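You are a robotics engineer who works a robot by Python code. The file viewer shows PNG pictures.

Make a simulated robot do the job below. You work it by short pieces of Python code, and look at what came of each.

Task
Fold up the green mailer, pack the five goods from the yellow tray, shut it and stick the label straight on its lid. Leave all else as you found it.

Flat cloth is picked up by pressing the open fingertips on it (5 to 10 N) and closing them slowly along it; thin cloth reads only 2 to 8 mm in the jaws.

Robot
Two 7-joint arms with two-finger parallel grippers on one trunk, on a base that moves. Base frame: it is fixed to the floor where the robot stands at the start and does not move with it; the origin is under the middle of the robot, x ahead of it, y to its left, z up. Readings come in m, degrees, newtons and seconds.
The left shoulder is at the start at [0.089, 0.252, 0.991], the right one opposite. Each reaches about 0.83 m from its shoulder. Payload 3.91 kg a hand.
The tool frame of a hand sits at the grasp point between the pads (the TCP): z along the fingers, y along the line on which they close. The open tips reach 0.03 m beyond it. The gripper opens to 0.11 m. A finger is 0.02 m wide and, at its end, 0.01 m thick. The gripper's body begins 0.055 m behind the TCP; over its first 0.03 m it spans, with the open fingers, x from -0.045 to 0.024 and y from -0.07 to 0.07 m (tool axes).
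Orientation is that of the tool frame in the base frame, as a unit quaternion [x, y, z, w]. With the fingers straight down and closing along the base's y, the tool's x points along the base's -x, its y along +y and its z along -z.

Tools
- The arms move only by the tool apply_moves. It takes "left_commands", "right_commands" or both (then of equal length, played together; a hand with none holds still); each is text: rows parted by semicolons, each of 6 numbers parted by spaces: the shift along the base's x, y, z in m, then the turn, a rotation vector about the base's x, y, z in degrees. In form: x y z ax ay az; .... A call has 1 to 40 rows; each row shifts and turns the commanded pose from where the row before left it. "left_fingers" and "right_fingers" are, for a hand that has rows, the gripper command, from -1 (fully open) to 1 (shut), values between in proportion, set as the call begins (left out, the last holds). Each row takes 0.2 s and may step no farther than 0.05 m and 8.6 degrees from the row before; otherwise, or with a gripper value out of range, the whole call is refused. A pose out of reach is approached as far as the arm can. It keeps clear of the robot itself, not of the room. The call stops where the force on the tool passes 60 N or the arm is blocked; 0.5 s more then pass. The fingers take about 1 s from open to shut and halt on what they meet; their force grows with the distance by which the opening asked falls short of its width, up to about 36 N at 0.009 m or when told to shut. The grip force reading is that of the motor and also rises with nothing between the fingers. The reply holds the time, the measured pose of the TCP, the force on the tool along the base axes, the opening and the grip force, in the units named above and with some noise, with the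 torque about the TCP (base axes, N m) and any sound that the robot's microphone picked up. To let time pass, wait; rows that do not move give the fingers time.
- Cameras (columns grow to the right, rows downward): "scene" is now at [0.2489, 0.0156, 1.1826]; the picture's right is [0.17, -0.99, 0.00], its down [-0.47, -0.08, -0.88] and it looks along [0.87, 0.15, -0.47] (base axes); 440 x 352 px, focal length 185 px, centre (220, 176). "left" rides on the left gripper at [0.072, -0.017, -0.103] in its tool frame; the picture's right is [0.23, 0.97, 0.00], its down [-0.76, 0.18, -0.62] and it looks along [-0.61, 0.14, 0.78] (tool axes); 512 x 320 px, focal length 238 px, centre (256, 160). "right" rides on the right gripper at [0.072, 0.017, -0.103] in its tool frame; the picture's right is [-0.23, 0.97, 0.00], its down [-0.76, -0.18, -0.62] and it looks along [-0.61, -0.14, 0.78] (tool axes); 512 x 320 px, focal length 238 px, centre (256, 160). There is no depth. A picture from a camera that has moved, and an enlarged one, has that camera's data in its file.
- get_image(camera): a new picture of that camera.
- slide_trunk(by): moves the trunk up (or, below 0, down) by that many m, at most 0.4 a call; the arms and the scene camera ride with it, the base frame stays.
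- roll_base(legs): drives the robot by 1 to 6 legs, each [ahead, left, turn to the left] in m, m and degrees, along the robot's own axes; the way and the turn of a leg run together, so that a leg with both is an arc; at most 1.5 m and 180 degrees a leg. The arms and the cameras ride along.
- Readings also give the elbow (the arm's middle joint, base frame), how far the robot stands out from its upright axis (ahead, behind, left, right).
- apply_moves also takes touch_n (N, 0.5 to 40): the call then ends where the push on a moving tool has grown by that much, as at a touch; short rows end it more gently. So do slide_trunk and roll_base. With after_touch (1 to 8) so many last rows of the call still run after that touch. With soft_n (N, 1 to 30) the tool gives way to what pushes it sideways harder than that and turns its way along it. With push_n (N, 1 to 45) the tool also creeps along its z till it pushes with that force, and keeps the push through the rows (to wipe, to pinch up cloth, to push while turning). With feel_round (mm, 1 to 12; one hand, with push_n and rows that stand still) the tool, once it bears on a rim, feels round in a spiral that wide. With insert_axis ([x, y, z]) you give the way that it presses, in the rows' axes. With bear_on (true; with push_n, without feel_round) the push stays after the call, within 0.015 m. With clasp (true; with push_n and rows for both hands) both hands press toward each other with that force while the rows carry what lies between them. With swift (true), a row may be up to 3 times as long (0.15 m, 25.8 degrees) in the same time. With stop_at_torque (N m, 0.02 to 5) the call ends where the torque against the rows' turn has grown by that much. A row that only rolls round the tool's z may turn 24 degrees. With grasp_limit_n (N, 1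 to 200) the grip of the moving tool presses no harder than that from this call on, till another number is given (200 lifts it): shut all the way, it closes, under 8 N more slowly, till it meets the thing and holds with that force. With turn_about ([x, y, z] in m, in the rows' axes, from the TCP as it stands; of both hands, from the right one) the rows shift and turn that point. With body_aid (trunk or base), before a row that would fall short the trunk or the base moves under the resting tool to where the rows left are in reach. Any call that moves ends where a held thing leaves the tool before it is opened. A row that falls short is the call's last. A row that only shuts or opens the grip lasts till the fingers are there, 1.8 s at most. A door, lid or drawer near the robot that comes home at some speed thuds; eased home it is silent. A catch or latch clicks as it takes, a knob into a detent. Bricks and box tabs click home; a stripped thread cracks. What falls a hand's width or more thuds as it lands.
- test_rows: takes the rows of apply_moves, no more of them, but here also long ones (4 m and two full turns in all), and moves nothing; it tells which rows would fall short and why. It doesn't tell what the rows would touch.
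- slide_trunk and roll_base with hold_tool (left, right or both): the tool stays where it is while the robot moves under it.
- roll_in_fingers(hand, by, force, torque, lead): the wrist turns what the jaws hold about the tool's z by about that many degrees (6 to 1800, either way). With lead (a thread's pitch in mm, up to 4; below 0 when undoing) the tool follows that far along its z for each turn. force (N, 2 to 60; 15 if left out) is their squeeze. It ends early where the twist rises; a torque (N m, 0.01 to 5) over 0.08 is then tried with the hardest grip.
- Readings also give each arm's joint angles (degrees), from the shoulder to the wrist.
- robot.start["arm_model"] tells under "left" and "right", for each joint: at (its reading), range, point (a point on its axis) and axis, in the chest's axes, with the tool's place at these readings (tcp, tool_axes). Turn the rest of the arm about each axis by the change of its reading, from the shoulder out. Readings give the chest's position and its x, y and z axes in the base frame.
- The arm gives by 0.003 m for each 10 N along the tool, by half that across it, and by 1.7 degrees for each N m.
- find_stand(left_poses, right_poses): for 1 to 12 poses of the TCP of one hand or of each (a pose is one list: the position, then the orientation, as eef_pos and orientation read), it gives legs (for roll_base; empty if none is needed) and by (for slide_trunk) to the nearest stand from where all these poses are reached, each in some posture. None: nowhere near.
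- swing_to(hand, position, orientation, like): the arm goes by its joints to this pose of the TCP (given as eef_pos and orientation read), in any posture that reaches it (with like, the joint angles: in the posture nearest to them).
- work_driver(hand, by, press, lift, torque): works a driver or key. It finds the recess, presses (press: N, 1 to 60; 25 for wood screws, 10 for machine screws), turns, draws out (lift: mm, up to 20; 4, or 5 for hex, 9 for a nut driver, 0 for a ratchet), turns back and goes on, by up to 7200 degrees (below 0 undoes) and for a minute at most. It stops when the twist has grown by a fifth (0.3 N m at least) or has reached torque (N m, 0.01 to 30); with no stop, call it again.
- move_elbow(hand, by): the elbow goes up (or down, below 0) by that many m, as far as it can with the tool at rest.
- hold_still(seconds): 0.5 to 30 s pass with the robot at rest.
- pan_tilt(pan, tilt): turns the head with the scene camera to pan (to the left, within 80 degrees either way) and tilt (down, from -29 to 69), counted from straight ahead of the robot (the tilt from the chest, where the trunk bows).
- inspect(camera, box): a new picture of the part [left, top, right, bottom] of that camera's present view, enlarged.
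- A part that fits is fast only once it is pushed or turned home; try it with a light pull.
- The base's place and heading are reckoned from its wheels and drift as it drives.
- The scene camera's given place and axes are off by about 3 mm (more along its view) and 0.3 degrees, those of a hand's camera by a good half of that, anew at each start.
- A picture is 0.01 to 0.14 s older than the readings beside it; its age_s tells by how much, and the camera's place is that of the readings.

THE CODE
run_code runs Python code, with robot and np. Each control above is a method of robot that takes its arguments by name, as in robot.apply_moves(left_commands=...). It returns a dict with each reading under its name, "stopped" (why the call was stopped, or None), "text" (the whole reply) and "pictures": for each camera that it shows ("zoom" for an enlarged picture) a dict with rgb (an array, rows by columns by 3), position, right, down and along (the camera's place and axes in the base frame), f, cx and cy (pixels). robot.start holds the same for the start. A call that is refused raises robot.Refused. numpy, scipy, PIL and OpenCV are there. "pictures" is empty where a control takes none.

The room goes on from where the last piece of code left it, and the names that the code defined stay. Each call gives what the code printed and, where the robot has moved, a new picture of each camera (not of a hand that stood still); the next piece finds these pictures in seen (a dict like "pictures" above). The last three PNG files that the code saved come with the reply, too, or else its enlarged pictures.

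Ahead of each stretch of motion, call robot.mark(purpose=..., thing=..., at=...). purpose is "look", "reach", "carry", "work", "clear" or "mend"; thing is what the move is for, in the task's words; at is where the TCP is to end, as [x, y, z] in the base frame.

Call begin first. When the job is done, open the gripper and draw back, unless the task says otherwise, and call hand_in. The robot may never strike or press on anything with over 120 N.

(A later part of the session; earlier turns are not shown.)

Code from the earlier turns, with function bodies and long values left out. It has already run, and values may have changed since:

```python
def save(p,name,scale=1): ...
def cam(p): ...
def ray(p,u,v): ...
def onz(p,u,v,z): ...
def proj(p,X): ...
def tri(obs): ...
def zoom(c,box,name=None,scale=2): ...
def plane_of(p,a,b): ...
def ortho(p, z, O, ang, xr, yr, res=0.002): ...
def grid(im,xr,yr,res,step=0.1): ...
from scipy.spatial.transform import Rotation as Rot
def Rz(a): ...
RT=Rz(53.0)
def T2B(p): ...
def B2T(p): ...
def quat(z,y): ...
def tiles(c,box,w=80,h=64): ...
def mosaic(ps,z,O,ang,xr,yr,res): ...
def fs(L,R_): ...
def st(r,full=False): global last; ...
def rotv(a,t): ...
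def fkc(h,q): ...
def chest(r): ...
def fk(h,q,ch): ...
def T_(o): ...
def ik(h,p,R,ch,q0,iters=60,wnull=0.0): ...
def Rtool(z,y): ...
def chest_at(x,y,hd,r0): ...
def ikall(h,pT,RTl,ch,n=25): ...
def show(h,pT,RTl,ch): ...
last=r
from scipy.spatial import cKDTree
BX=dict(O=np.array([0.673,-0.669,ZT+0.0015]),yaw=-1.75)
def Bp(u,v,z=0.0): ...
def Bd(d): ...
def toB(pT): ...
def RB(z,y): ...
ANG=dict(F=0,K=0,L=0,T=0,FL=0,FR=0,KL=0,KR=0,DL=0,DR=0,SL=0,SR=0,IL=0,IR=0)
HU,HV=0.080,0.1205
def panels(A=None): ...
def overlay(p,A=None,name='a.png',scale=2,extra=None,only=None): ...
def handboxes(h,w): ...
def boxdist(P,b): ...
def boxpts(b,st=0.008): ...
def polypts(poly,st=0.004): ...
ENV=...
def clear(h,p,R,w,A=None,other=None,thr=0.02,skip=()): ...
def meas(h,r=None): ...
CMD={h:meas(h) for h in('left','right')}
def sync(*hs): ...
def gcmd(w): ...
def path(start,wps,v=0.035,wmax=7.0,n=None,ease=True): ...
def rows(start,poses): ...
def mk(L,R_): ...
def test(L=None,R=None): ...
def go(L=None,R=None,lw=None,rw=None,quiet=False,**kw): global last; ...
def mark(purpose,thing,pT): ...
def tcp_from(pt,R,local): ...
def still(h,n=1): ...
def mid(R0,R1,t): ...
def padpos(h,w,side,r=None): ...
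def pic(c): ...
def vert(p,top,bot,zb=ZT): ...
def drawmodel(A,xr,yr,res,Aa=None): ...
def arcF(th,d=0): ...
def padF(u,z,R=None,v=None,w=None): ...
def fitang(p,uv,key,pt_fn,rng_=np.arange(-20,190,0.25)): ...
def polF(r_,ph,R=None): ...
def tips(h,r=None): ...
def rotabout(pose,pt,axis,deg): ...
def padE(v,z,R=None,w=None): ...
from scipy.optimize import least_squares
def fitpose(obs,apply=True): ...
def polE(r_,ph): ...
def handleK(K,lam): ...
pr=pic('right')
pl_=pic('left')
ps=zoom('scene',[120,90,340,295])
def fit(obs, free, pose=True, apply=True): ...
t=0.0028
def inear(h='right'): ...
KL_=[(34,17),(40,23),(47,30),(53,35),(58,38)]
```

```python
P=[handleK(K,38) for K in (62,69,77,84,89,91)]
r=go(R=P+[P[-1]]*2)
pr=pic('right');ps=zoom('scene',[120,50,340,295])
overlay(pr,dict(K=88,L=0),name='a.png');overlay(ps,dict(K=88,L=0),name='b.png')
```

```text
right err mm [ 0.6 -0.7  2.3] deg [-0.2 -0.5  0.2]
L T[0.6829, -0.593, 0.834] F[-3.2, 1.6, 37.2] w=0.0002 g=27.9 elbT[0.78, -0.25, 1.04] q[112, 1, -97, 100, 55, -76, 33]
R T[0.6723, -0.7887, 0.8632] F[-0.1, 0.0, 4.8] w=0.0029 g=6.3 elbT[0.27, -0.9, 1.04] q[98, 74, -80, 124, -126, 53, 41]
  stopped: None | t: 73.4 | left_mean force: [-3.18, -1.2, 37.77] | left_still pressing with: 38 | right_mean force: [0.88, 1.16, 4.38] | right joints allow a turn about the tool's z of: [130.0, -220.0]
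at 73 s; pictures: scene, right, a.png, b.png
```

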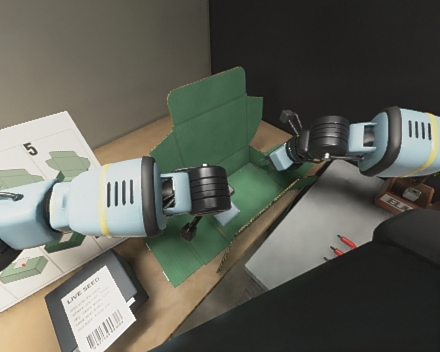

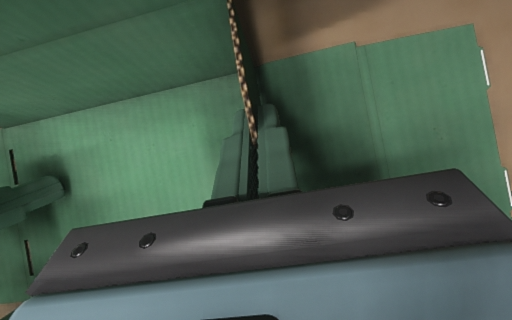

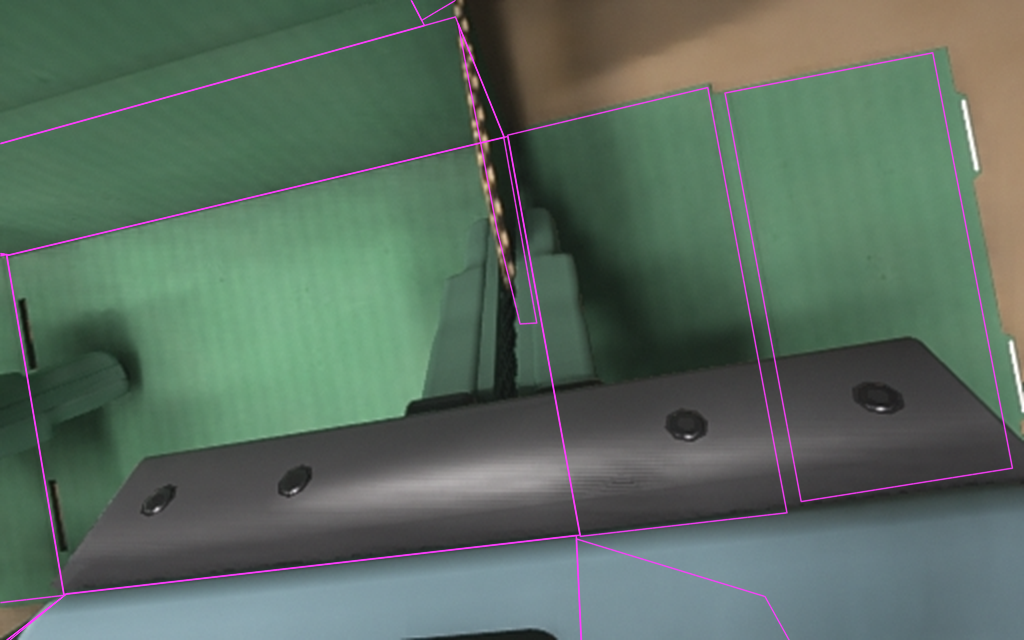

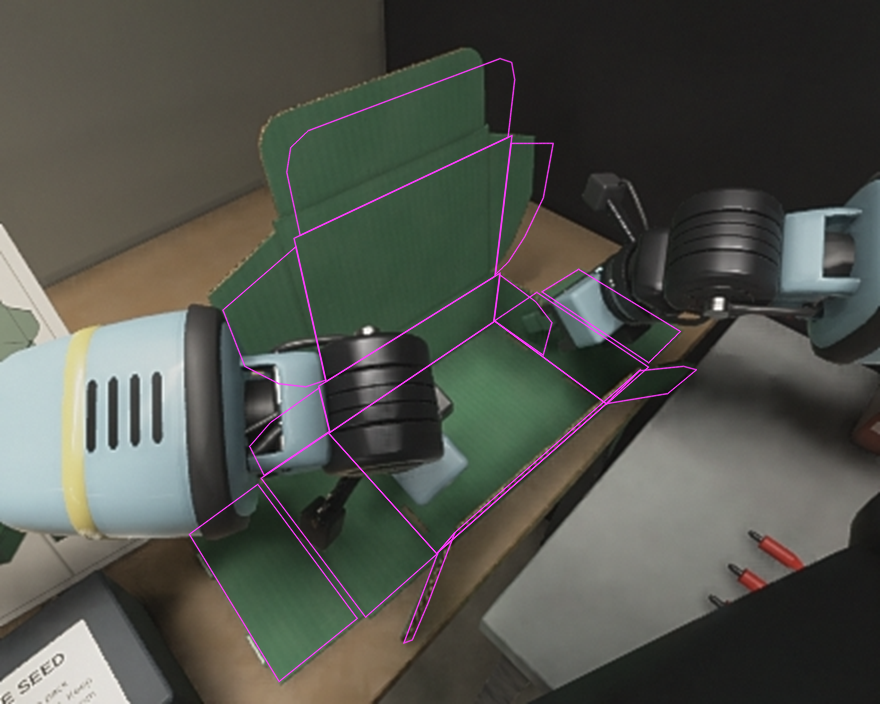

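```python
ANG.update(K=83,L=0)
print('pinch',inear())
sP,tP,_=inear()
p,R=CMD['right'];pin=p+R@np.array([0,0,0.019])
def earhold(e,lam,dz=0):
    a=np.radians(e-90);l=np.radians(lam);d=np.array([-np.cos(a),np.sin(a),0]);n=np.array([-np.sin(a),-np.cos(a),0])
    R=RB(-d*np.sin(l)+np.array([0,0,-np.cos(l)]),n)
    pt=Bp(HU+d[0]*tP,-0.1175+d[1]*tP,toB(pin)[2]+dz)
    return tcp_from(pt,R,(0,0,0.019)),R
print(toB(pin),toB(earhold(90,38)[0])-toB(p))
P=[earhold(e,l,dz) for e,l,dz in ((93,37.5,0),(100,36,-0.0005),(107,34.5,-0.001),(114,33,-0.0015),(120,32,-0.002),(122,32,-0.002))]
print(clear('right',*P[-1],0.003,A=dict(K=91,KR=122),other=(*meas('left'),0),skip=('KR',)));test(R=P)
mark('work','green mailer: hold the box by the back right ear',P[-1][0])
r=go(R=P,quiet=True)
r=go(R=still('right',2),rw=0,grasp_limit_n=200,quiet=True)
r=go(R=still('right',6),push_n=22,bear_on=True,insert_axis=[0,0,-1])
ANG.update(K=90,KR=122)
pr=pic('right');ps=zoom('scene',[120,50,340,295])
overlay(pr,name='a.png');overlay(ps,name='b.png')
```

```text
pinch (np.float64(0.03975108181853299), np.float64(0.06144484482644448), np.float64(-0.11816871232528792))
[ 0.02301448 -0.1175      0.04591224] [-4.45931987e-03  2.77555756e-17  0.00000000e+00]
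L/cam 19, hand/wrist 35
TEST 0 6 every row is in reach
  right err mm [-4.1  2.6 -6.9] deg [-1.2 -1.1 -0.2]
L T[0.6828, -0.593, 0.8339] F[0.4, -1.3, 37.9] w=0.0002 g=28.1 elbT[0.78, -0.25, 1.03] q[112, 1, -97, 100, 55, -76, 33]
R T[0.6784, -0.7482, 0.8531] F[-12.6, 5.7, 17.9] w=0.0021 g=36.2 elbT[0.36, -0.89, 1.02] q[100, 58, -81, 127, -137, 85, 83]
  stopped: None | t: 77.6 | left_mean force: [0.06, -0.83, 35.97] | left_still pressing with: 38 | right_mean force: [-9.56, -4.37, 14.62] | right_still pressing with: 22 | right joints allow a turn about the tool's z of: [130.0, -280.0]
at 78 s; pictures: scene, right, a.png, b.png
```

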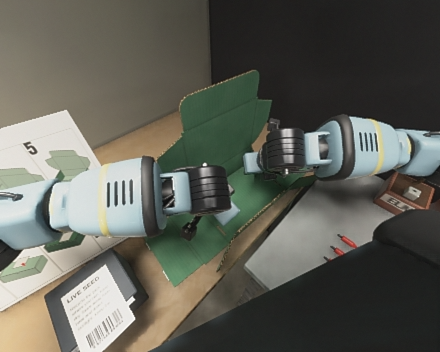

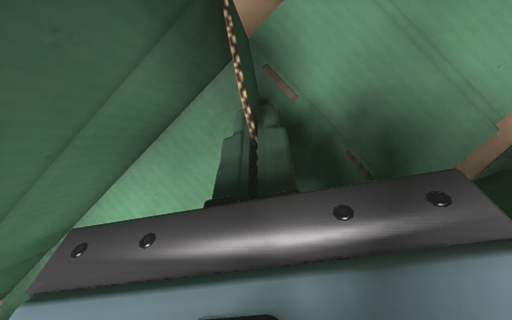

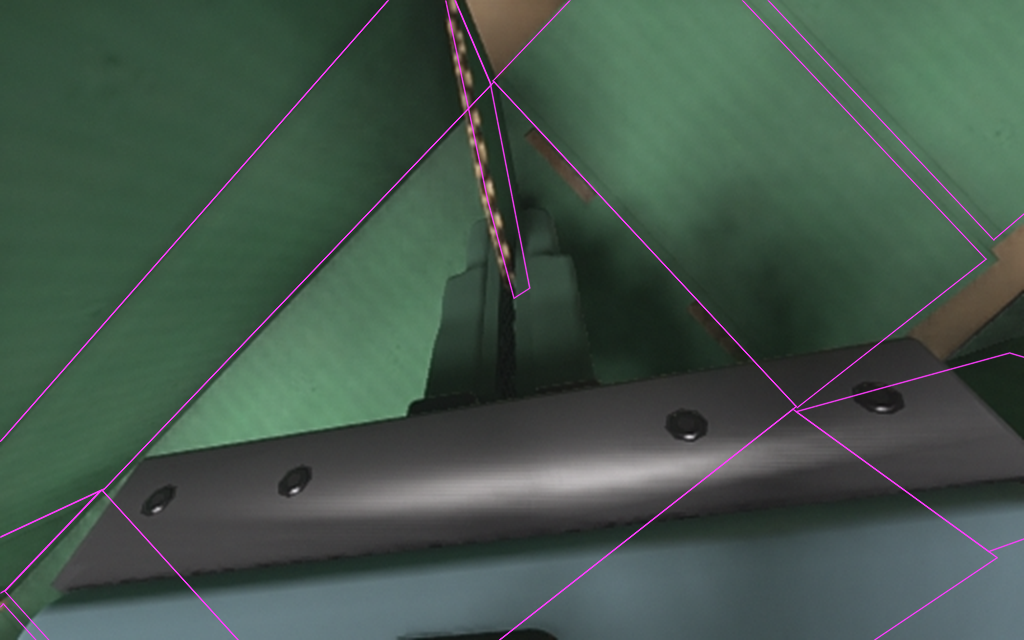

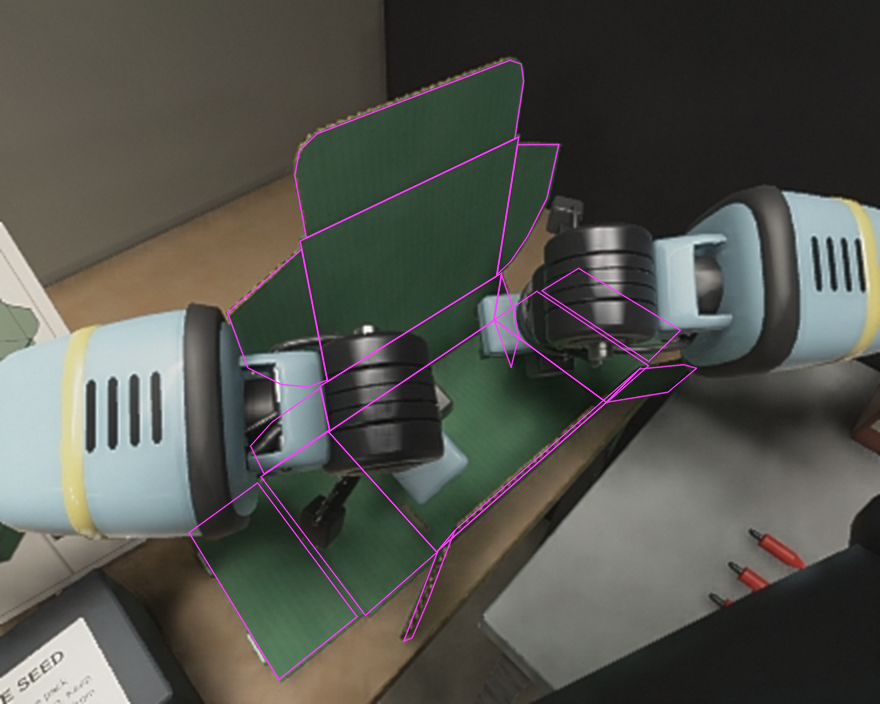

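```python
p,R=CMD['right']
d=np.array([-0.0042,0.002,0])
r=go(R=[(p+d*f,R) for f in (0.5,1,1,1,1)],push_n=22,bear_on=True,insert_axis=[0,0,-1])
```

```text
right err mm [ 3.1 -2.5 -4.1] deg [ 0.7 -0.6  0. ]
L T[0.6828, -0.5931, 0.8339] F[-1.4, -0.5, 37.2] w=0.0002 g=27.5 elbT[0.78, -0.25, 1.03] q[112, 1, -97, 100, 55, -76, 33]
R T[0.6772, -0.7487, 0.849] F[-6.6, 0.1, 23.3] w=0.0020 g=35.8 elbT[0.36, -0.88, 1.02] q[99, 58, -81, 128, -138, 84, 84]
  stopped: None | t: 78.8 | left_mean force: [-0.47, -1.02, 38.22] | left_still pressing with: 38 | right_mean force: [-4.98, -5.09, 18.93] | right_still pressing with: 22 | right joints allow a turn about the tool's z of: [130.0, -280.0]
at 79 s; pictures: scene, right
```

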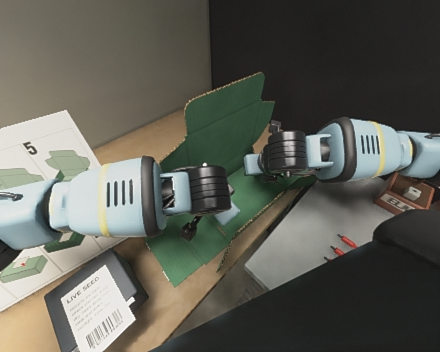

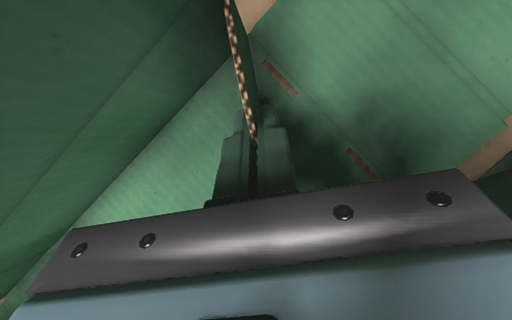

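```python
def armpts(h,p,R,q0=None):
    q,e,pts=ik(h,T2B(p),RT@R,chest(last),last[h+'_joint angles'] if q0 is None else q0)
    return q,e,pts@RT
def armclear(h,poses,As=None,every=1):
    q=last[h+'_joint angles']
    for i,(p,R) in enumerate(poses):
        q,e,pts=armpts(h,p,R,q)
        if i%every and i!=len(poses)-1: continue
        seg=np.vstack([np.linspace(pts[1],pts[3],12),np.linspace(pts[3],pts[5],14)])
        obs={k:polypts(v,0.01) for k,v in panels(As[i] if As else None).items()};obs.update(ENV)
        ds={k:cKDTree(P).query(seg)[0].min()-0.06 for k,P in obs.items()};ds['table']=seg[:,2].min()-0.86
        print('   arm',i,'e%.0f'%(e*1000),'elb',np.round(pts[3],2),np.round(q).astype(int),{k:int(v*1000) for k,v in ds.items() if v<0.04})
def RL(fw,lf,yaw=0):   # left hand, closing along u, leaning fw deg to the front and lf deg to the left
    Q=Rot.from_euler('ZYX',[yaw,-fw,-lf],degrees=True).as_matrix()
    return Rz(BX['yaw'])@Q@Rtool((0,0,-1),(1,0,0))
def tipP(u,v,z,R,loc=(0,0,0.03)): return (tcp_from(Bp(u,v,z),R,loc),R)
ANG.update(K=93);sync('left')
print(np.round(RL(16,20)[:,2],2),np.round(CMD['left'][1][:,2],2))
Rp=RL(42,15)
def lidP(a,r_=0.09): 
    t=np.radians(a);return tipP(0.076+r_*np.sin(t)-0.008*np.cos(t),0.045,0.075+r_*np.cos(t)+0.008*np.sin(t),Rp)
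p,R=CMD['left']
P1=path(CMD['left'],[(p+[-0.003,0.002,0.02],R,0.02),tipP(0.02,0.06,0.11,mid(R,Rp,0.75)),lidP(-9)],v=0.035)
P2=[lidP(a) for a in (-2,8,20,32,44,54,60)]
oth=(*meas('right'),0.003)
for i,ps in enumerate(P1): print(i,clear('left',*ps,0,other=oth,thr=0.015))
for a in (0,30,60): print(a,clear('left',*lidP(a),0,A=dict(L=-a-3),other=oth,thr=0.015))
test(L=P1+P2);armclear('left',P1+P2,[None]*len(P1)+[dict(L=-a) for a in (0,8,20,32,44,54,60)],every=3)
```

```text
[ 0.23 -0.36 -0.9 ] [ 0.26 -0.37 -0.89]
0 base/f- 13, hand/wrist 26, table/f- 14.1
1 hand/wrist 20
2 hand/wrist 9
3 hand/body 6
4 hand/body -5
5 hand/body -5
6 L/f+ 8, hand/body -4
0 L/f+ -0, hand/body 1
30 L/f+ 3, hand/wrist 11
60 L/f- 4, hand/wrist 24
TEST 14 0 every row is in reach
   arm 0 e0 elb [ 0.78 -0.25  1.04] [113   1 -96 101  56 -77  33] {'DL': 37}
   arm 3 e0 elb [ 0.76 -0.28  1.1 ] [123  -6 -95 102  56 -89  35] {}
   arm 6 e0 elb [ 0.75 -0.3   1.15] [131  -9 -93  96  57 -93  28] {}
   arm 9 e0 elb [ 0.76 -0.28  1.14] [131  -6 -94  91  56 -88  22] {}
   arm 12 e0 elb [ 0.77 -0.27  1.13] [128  -4 -97  87  53 -82  18] {}
   arm 13 e0 elb [ 0.77 -0.27  1.12] [127  -3 -98  86  53 -81  18] {}
at 79 s; pictures: scene
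```

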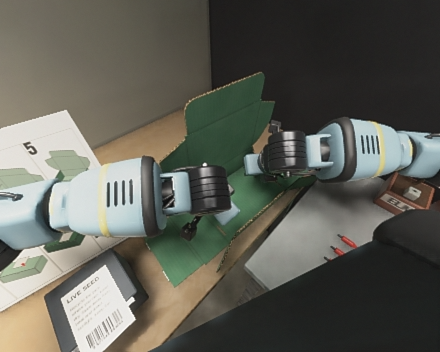

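```python
Rp=RL(42,24)
def lidP(a,r_=0.105): 
    t=np.radians(a);return tipP(0.076+r_*np.sin(t)-0.009*np.cos(t),0.082,0.075+r_*np.cos(t)+0.009*np.sin(t),Rp)
p,R=CMD['left']
P1=path(CMD['left'],[(p+[-0.003,0.006,0.02],R,0.02),tipP(0.02,0.088,0.12,mid(R,Rp,0.75)),lidP(-9)],v=0.035)
P2=[lidP(a) for a in (-2,8,20,32,44,54,60)]
for i,ps in enumerate(P1): print(i,clear('left',*ps,0,other=oth,thr=0.015))
for a in (0,30,60): print(a,clear('left',*lidP(a),0,A=dict(L=-a-3),other=oth,thr=0.015))
o=robot.test_rows(**mk(P1+P2,None));print(o['text'])
if 'every row' in o['text']:
    mark('reach','green mailer: lid',P1[-1][0])
    r=go(L=P1)
    overlay(zoom('scene',[120,50,340,295]),name='b.png')
```

```text
0 base/f- 12, hand/wrist 28, table/f- 13.4
1 hand/wrist 30
2 hand/wrist 34
3 hand/body 37
4 hand/body 34
5 hand/body 35
6 L/f+ 10, hand/body 41
0 L/f+ -0, hand/body 49
30 L/f+ 2
60 L/f- 3
every row is in reach
  left err mm [  2.1  -0.3 -19.7] deg [1.1 0.5 0.6]
L T[0.7101, -0.5786, 0.978] F[-0.7, 0.4, 0.1] w=0.0002 g=27.6 elbT[0.78, -0.25, 1.14] q[130, 2, -94, 111, 52, -89, 32]
R T[0.6781, -0.7493, 0.8498] F[-6.2, 2.3, 21.8] w=0.0020 g=36.1 elbT[0.36, -0.89, 1.02] q[99, 59, -80, 128, -138, 84, 84]
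  stopped: None | t: 81.3 | right_still pressing with: 22 | left joints allow a turn about the tool's z of: [210.0, -180.0]
at 81 s; pictures: scene, left, b.png
```

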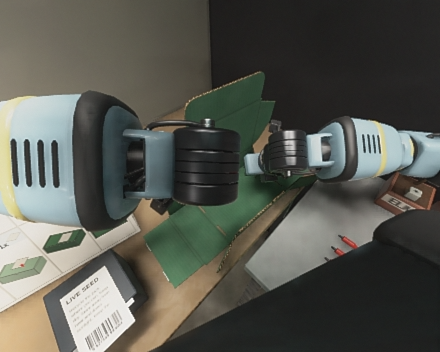

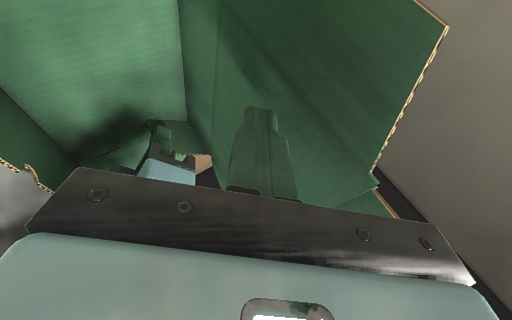

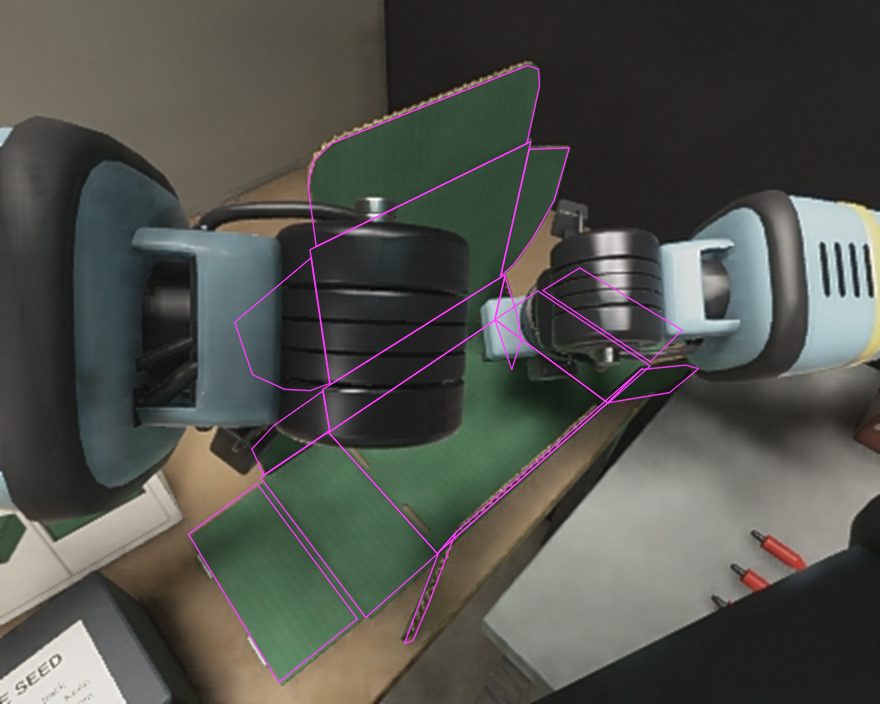

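```python
def lidP(a,r_=0.095): 
    t=np.radians(a);return tipP(0.076+r_*np.sin(t)-0.009*np.cos(t),0.08,0.075+r_*np.cos(t)+0.009*np.sin(t),Rp)
P2=[lidP(a) for a in (-5,4,16,29,42,53,60)]
mark('work','green mailer: bend the lid back',P2[-1][0])
r=go(L=P2+[P2[-1]]*2)
overlay(pic('left'),dict(L=-62),name='a.png');overlay(zoom('scene',[120,50,340,295]),dict(L=-62),name='b.png')
```

```text
left err mm [ 0.4 -0.2  0.1] deg [-0.4  0.  -0.1]
L T[0.8111, -0.588, 0.9508] F[-2.3, -2.1, 2.7] w=0.0002 g=27.7 elbT[0.8, -0.21, 1.11] q[126, 9, -97, 100, 46, -75, 20]
R T[0.6797, -0.7481, 0.85] F[-4.0, 1.9, 22.3] w=0.0020 g=36.0 elbT[0.36, -0.89, 1.02] q[99, 58, -80, 127, -137, 84, 83]
  stopped: None | t: 83.2 | left_mean force: [0.25, -1.84, 2.63] | right_mean force: [-4.32, -2.41, 21.88] | right_still pressing with: 22 | left joints allow a turn about the tool's z of: [210.0, -210.0]
at 83 s; pictures: scene, left, a.png, b.png
```

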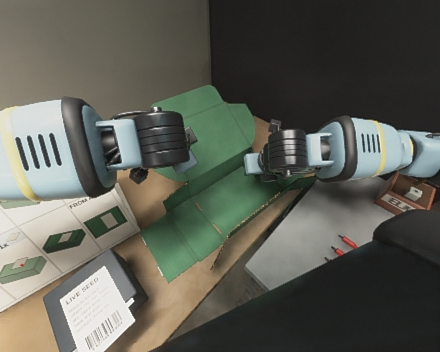

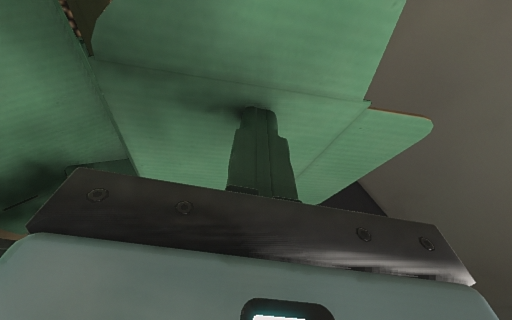

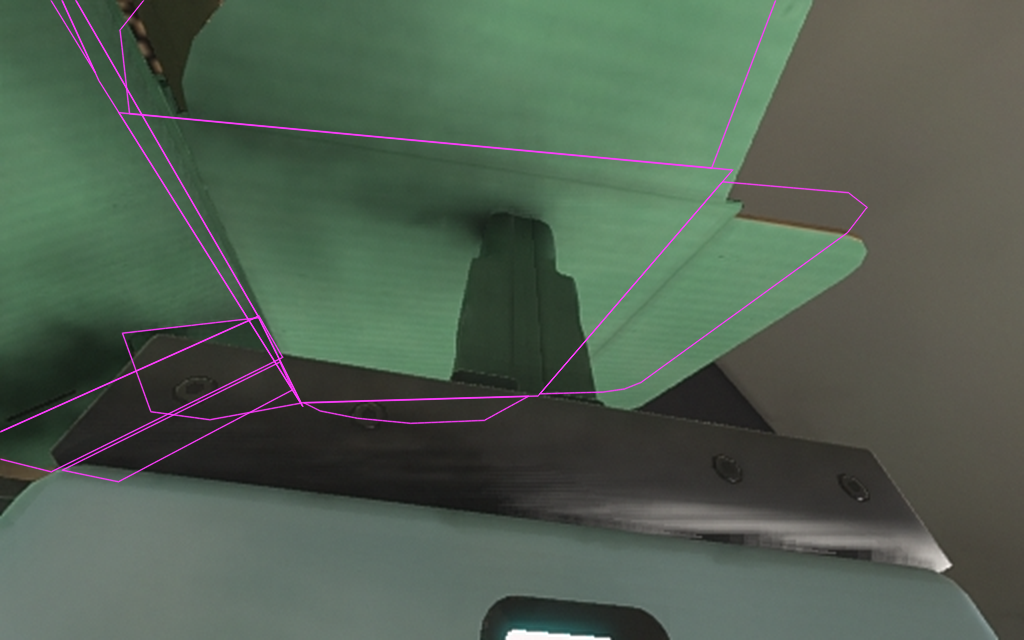

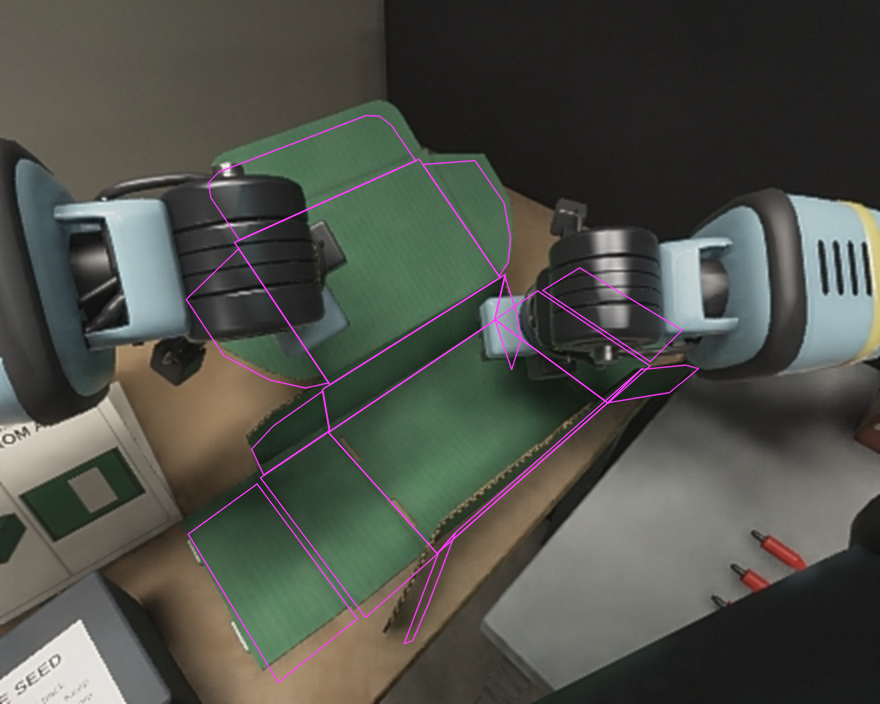

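```python
Re=RL(12,24)
P=path(CMD['left'],[tipP(0.105,0.10,0.155,mid(Rp,Re,0.1)),tipP(0.065,0.17,0.135,mid(Rp,Re,0.6)),tipP(0.066,0.215,0.095,Re)],v=0.03)
for i,ps in enumerate(P): print(i,clear('left',*ps,0,A=dict(K=90,L=-30 if i>1 else -55),other=oth,thr=0.02))
test(L=P);armclear('left',P,[dict(K=90,L=-30)]*len(P),every=3)
mark('reach','green mailer: back left ear',P[-1][0])
r=go(L=P)
ANG.update(K=92,L=-28)
pl_=pic('left');ps=zoom('scene',[120,50,340,295]);pr=pic('right')
overlay(pl_,name='a.png');overlay(ps,name='b.png');overlay(pr,name='c.png')
```

```text
0 
1 
2 L/f+ 18, DL/f+ 17
3 
4 
5 
6 
7 
TEST 8 0 every row is in reach
   arm 0 e0 elb [ 0.8  -0.21  1.12] [127   9 -95 104  49 -79  22] {}
   arm 3 e0 elb [ 0.81 -0.18  1.12] [127  15 -90 116  58 -82  27] {}
   arm 6 e0 elb [ 0.82 -0.1   1.09] [122  28 -87 124  68 -77  24] {}
   arm 7 e0 elb [ 0.82 -0.08  1.08] [119  32 -87 124  70 -74  21] {}
  left err mm [-0.7  0.9 -0.7] deg [-0.  -0.1  0. ]
L T[0.7448, -0.4468, 0.9211] F[0.2, 0.7, 0.0] w=0.0002 g=28.4 elbT[0.82, -0.08, 1.08] q[119, 32, -88, 125, 70, -74, 21]
R T[0.6797, -0.7482, 0.85] F[-4.9, 0.7, 22.1] w=0.0020 g=36.1 elbT[0.36, -0.89, 1.02] q[99, 58, -80, 127, -137, 84, 83]
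  stopped: None | t: 85.4 | right_still pressing with: 22 | left joints allow a turn about the tool's z of: [200.0, -170.0]
at 85 s; pictures: scene, left, a.png, b.png, c.png
```

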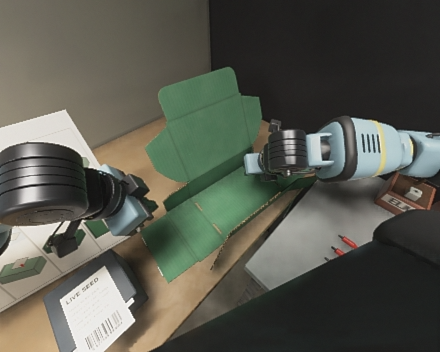

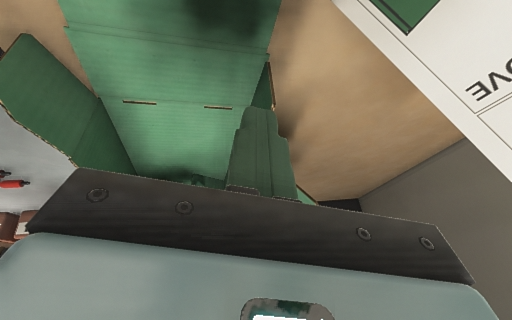

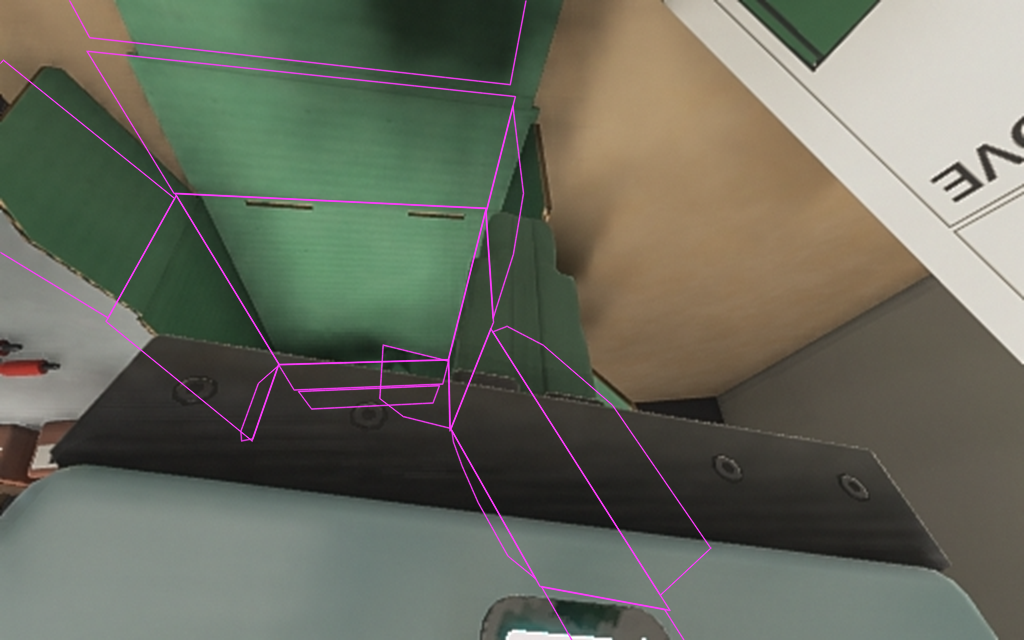

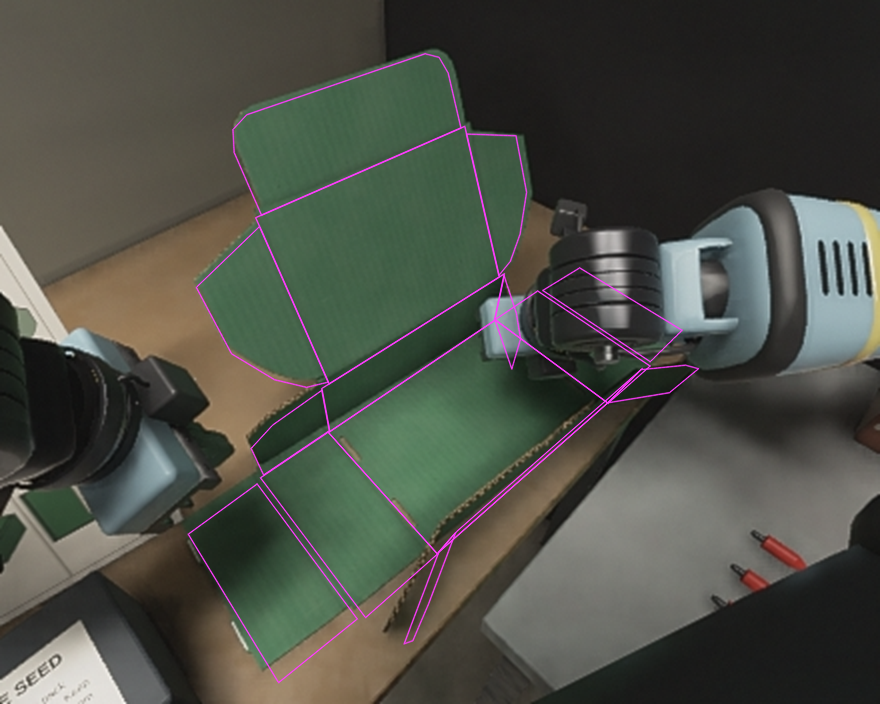

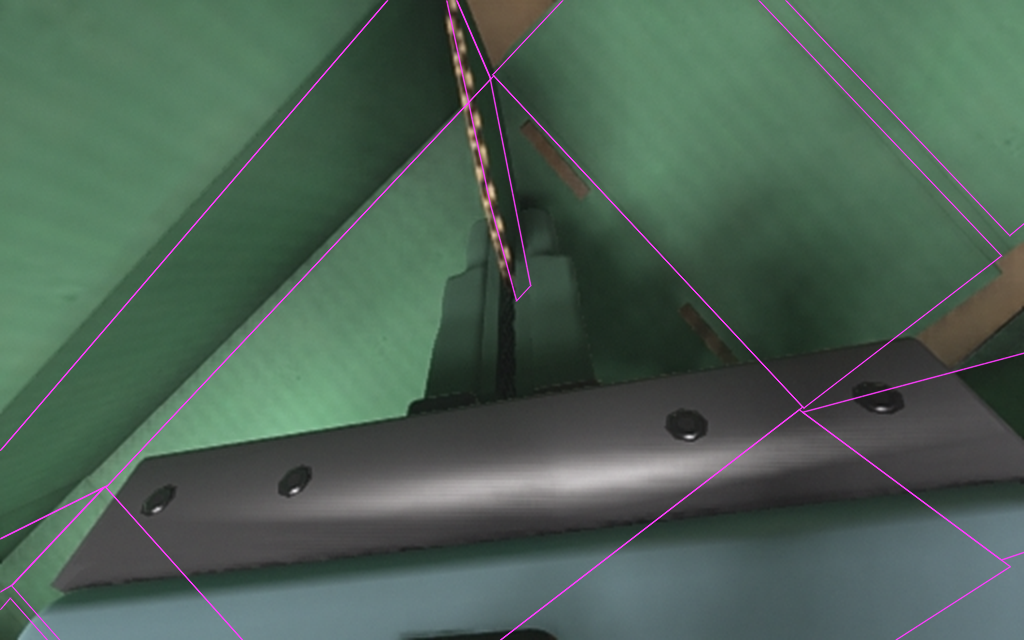

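```python
fit([(pl_,(247/2,203/2),(-0.0585,0.1135,t)),(pl_,(312/2,207/2),(-0.0258,0.1135,t)),(pl_,(409/2,214/2),(0.0258,0.1135,t)),(pl_,(464/2,217/2),(0.0585,0.1135,t)),
 (pl_,(128/2,52/2),(-0.0805,0.1985,t)),(pl_,(539/2,108/2),(0.0805,0.1985,t)),
 (pr,(525/2,124/2),(0.0585,-0.1135,t)),(pr,(585/2,196/2),(0.0258,-0.1135,t)),(pr,(684/2,306/2),(-0.0258,-0.1135,t)),
 (ps,(265/2,672/2),(-0.074,0.274,t)),(pl_,(156/2,333/2),('F',2)),(pl_,(548/2,221/2),('KL',2)),(ps,(256/2,216/2),('L',2)),(ps,(468/2,124/2),('L',1))],['F','K','L'])
print('wing far corner',Bp(0.074,0.274,0),'card corner',np.round(B2T(onz(ps,183/2,520/2,0.8)),4))
zc=zoom('scene',[120,205,170,245],'a.png');zl=zoom('left',[0,0,320,200]);overlay(zl,name='b.png');overlay(zoom('scene',[120,170,270,290]),name='c.png')
```

```text
pose [ 0.6739 -0.6715 -6.228 ] {'F': 86.6, 'K': 93.7, 'L': -31.0} res mm [-1.   1.8 -0.3  2.  -1.   1.6 -0.4  2.  -2.3 -0.3  0.5 -0.3 -0.1  0.2
  0.  -0.6 -1.2 -0.4 -0.1 -3.7  0.2 -4.8 -0.9 -8.2  0.8 -4.2 -0.1  1.2]
wing far corner [ 0.7771475  -0.40713341  0.8       ] card corner [ 0.7784 -0.4063  0.8   ]
at 85 s; pictures: a.png, b.png, c.png
```

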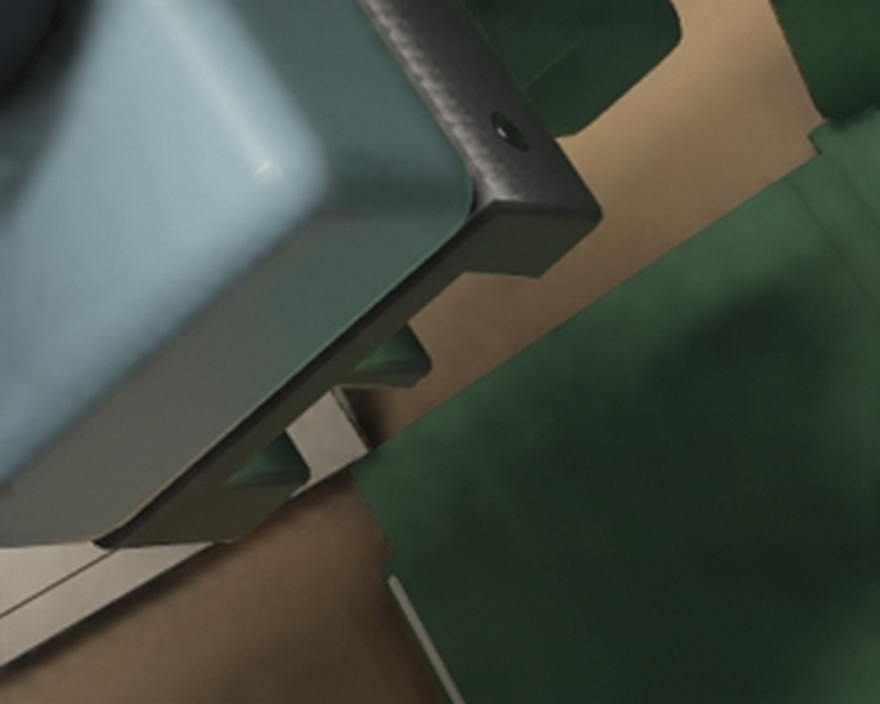

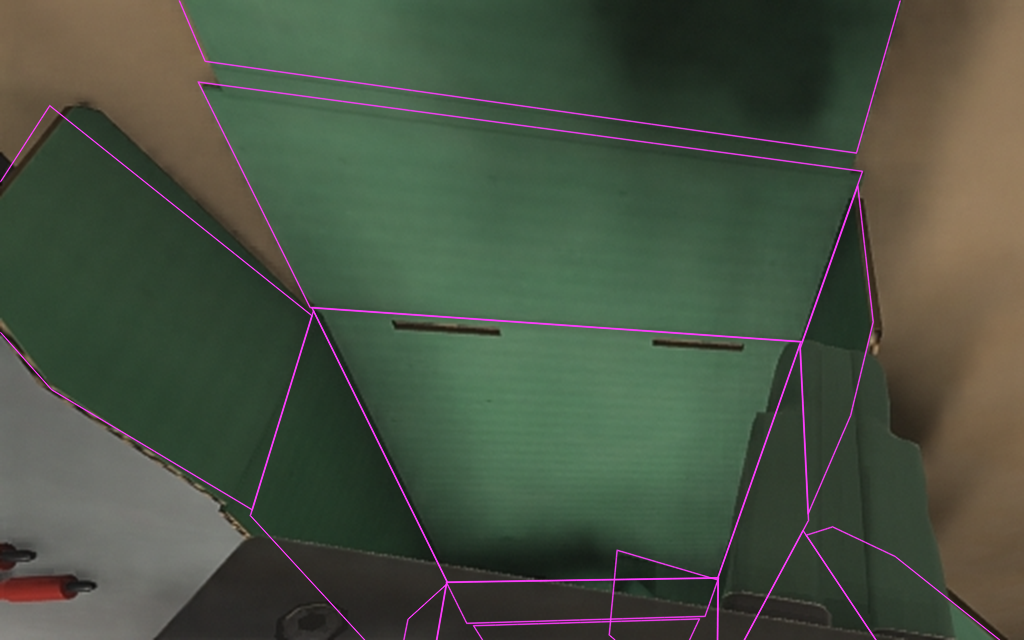

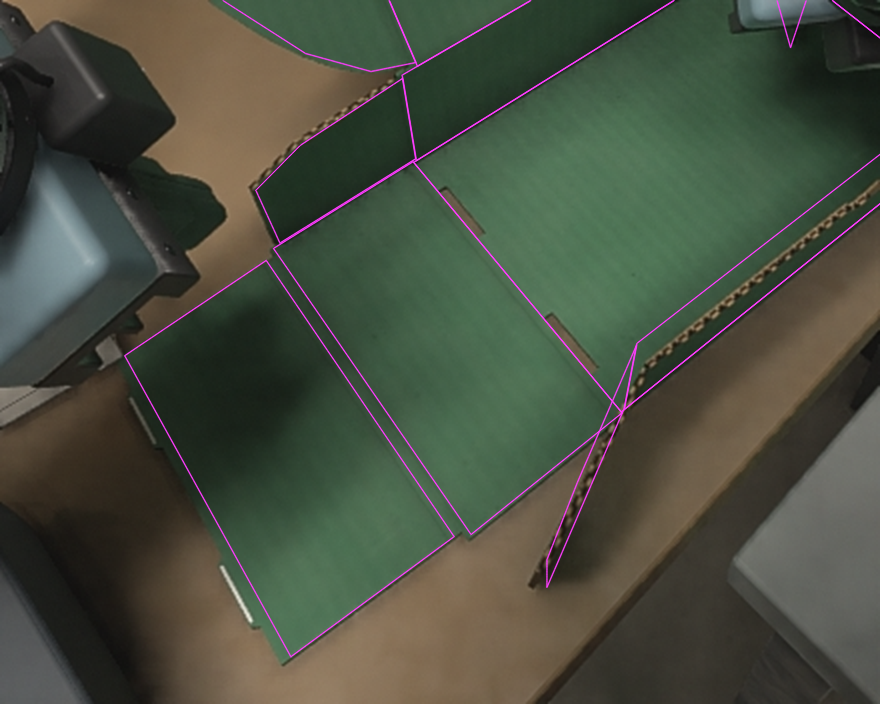

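```python
ANG.update(F=82,K=91,L=-29)
sync('left');oth=(*meas('right'),0.003)
Re=RL(18,20)
def earK(ph,r_=0.061,z=0.036): 
    t_=np.radians(ph);return tipP(0.079-r_*np.sin(t_),0.119+r_*np.cos(t_),z,Re)
P1=path(CMD['left'],[tipP(0.088,0.20,0.082,Re),earK(-26,0.066,0.045),earK(-22,0.063)],v=0.018)
P2=[earK(ph) for ph in (-14,0,20,42,64,86,108,128,143,151)]
for i,ps_ in enumerate(P1): print(i,clear('left',*ps_,0,other=oth,thr=0.02))
for ph in (0,42,86,128,151): print(ph,clear('left',*earK(ph),0,A=dict(KL=ph+14),other=oth,thr=0.02))
test(L=P1+P2);armclear('left',P1+P2,every=4)
```

```text
0 
1 
2 
3 KL/f- 12
4 KL/f- 13, DL/body 10
5 KL/F- 9, DL/body 1
6 KL/F- -1, DL/body 0
0 KL/f- -2, DL/rail 13
42 KL/f- 1
86 KL/f+ 4
128 KL/f+ 3, hand/wrist 45
151 K/f+ 19, KL/f+ 4, L/rail 20, DL/rail 19, hand/body 39
TEST 17 0 every row is in reach
   arm 0 e0 elb [ 0.82 -0.09  1.08] [120  31 -88 122  69 -74  19] {}
   arm 4 e0 elb [ 0.82 -0.12  1.07] [118  25 -92 112  64 -73  14] {}
   arm 8 e0 elb [ 0.82 -0.13  1.06] [116  23 -94 115  60 -73  20] {}
   arm 12 e0 elb [ 0.8  -0.2   1.05] [115  10 -94 112  57 -79  29] {}
   arm 16 e0 elb [ 0.79 -0.24  1.05] [115   3 -93  96  60 -75  21] {}
at 85 s; pictures: scene
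```

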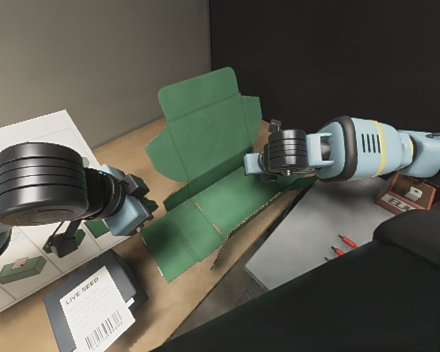

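```python
Re0=RL(16,29)
def earK(ph,r_=0.062,z=0.034): 
    t_=np.radians(ph);return tipP(0.079-r_*np.sin(t_),0.119+r_*np.cos(t_),z,mid(Re0,Re,float(np.clip(ph/70,0,1))))
P1=path(CMD['left'],[tipP(0.09,0.20,0.08,Re0),earK(-25,0.067,0.042),earK(-22,0.066)],v=0.018)
P2=[earK(ph) for ph in (-13,0,20,42,64,86,108,128,143,151)]
for i,ps_ in enumerate(P1): print(i,clear('left',*ps_,0,other=oth,thr=0.02))
o=robot.test_rows(**mk(P1+P2,None));print(o['text'])
mark('reach','green mailer: back left ear',P1[-1][0])
r=go(L=P1,quiet=True)
mark('work','green mailer: fold the back left ear in',P2[-1][0])
r=go(L=P2+[P2[-1]]*2)
overlay(pic('left'),dict(KL=163),name='a.png');overlay(pic('right'),dict(KL=163),name='b.png')
```

```text
0 
1 
2 
3 KL/f- 13
4 KL/f- 13
5 KL/F- 11, DL/body 15, disp/cam 17
6 KL/F- 1, DL/body 15, card/rail 19, disp/cam 6
every row is in reach
  left err mm [-0.9 -1.2 -0.4] deg [0.3 0.5 0.1]
L T[0.7211, -0.6025, 0.8604] F[-2.6, 2.9, -1.2] w=0.0002 g=28.3 elbT[0.79, -0.24, 1.04] q[114, 3, -92, 96, 59, -76, 20]
R T[0.6802, -0.7532, 0.8471] F[1.1, -5.8, 22.7] w=0.0024 g=35.6 elbT[0.36, -0.89, 1.02] q[99, 58, -80, 127, -138, 84, 84]
  stopped: None | t: 89.8 | left_mean force: [-3.78, -0.09, -0.59] | right_mean force: [4.25, -3.31, 19.72] | right_still pressing with: 22 | left joints allow a turn about the tool's z of: [200.0, -190.0]
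at 90 s; pictures: scene, right, left, a.png, b.png
```

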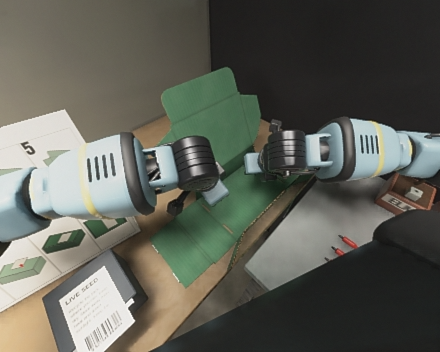

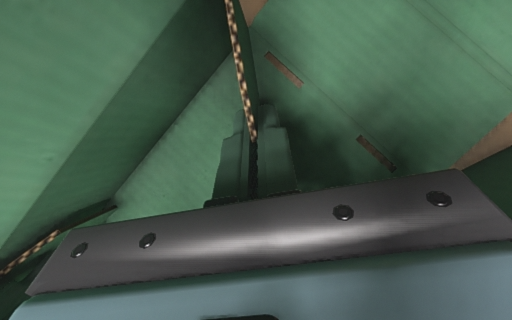

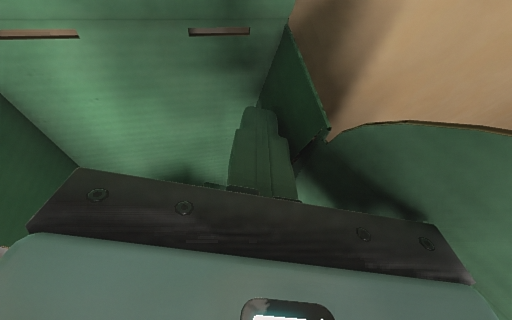

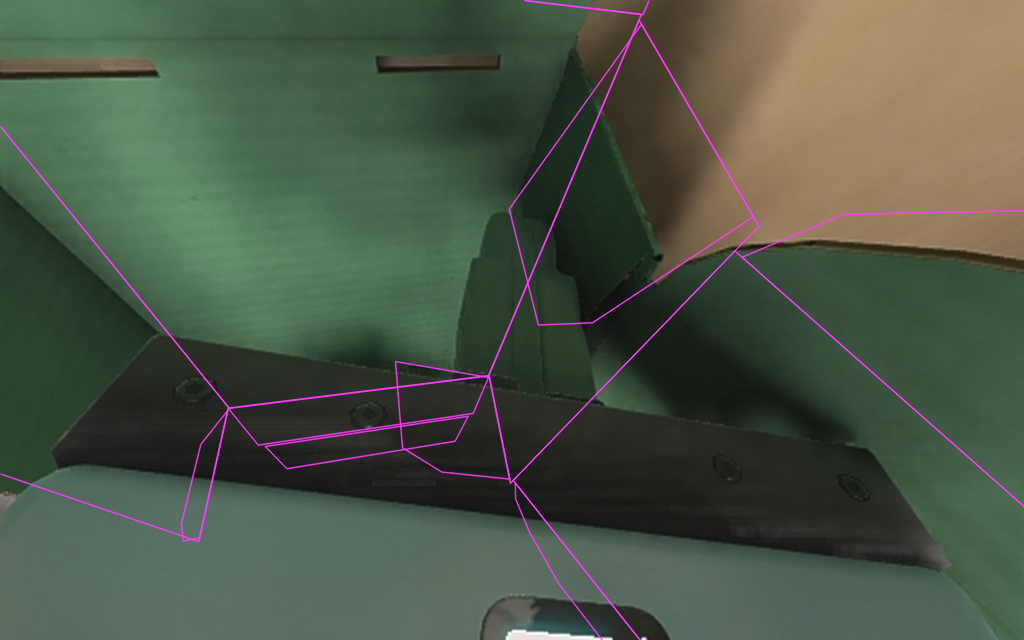

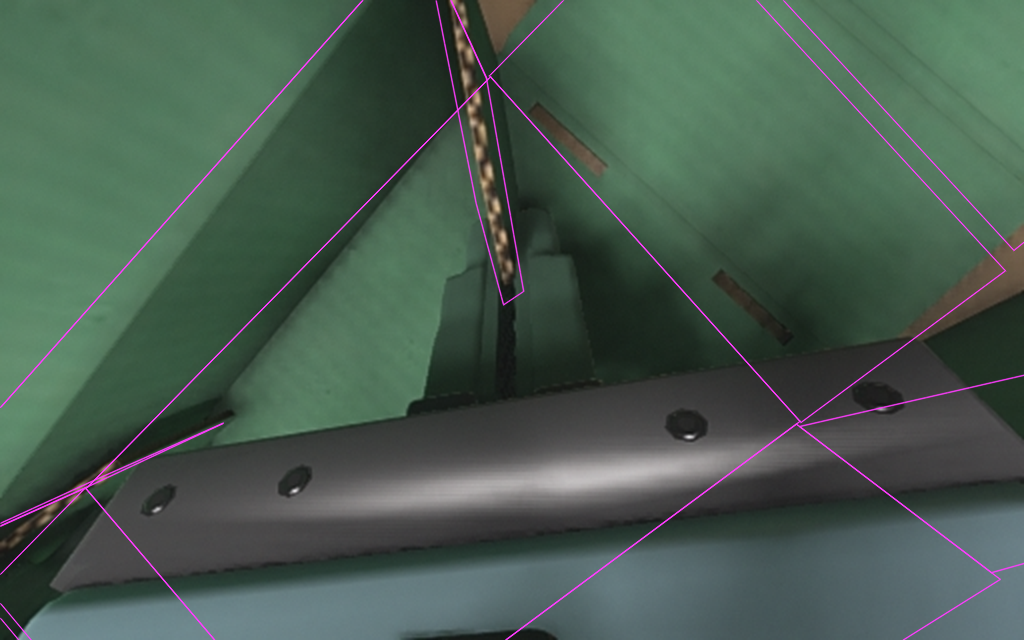

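```python
pl_=pic('left');pr=pic('right');ps=zoom('scene',[120,50,340,295])
fit([(pl_,(157/2,68/2),(-0.0258,0.1135,t)),(pl_,(378/2,64/2),(0.0258,0.1135,t)),(pl_,(500/2,61/2),(0.0585,0.1135,t)),
 (pr,(533/2,106/2),(0.0585,-0.1135,t)),(pr,(604/2,172/2),(0.0258,-0.1135,t)),(pr,(717/2,274/2),(-0.0258,-0.1135,t)),(pr,(789/2,340/2),(-0.0585,-0.1135,t)),
 (pl_,(660/2,258/2),('K',2)),(pr,(232/2,412/2),('KL',1))],['K','KL'])
overlay(pl_,name='a.png');overlay(ps,name='b.png')
p,R=meas('left');print(toB(p+R@[0,0,0.03]))
```

```text
pose [ 0.666  -0.6856 -1.4001] {'K': 91.8, 'KL': 171.3} res mm [-1.   0.9 -0.5  1.5 -0.7  2.  -0.8  1.  -1.5  0.5 -2.1  0.9 -2.2  1.2
  0.6 -0.2  3.8 -3. ]
[0.06062753 0.07367411 0.03347541]
at 90 s; pictures: a.png, b.png
```

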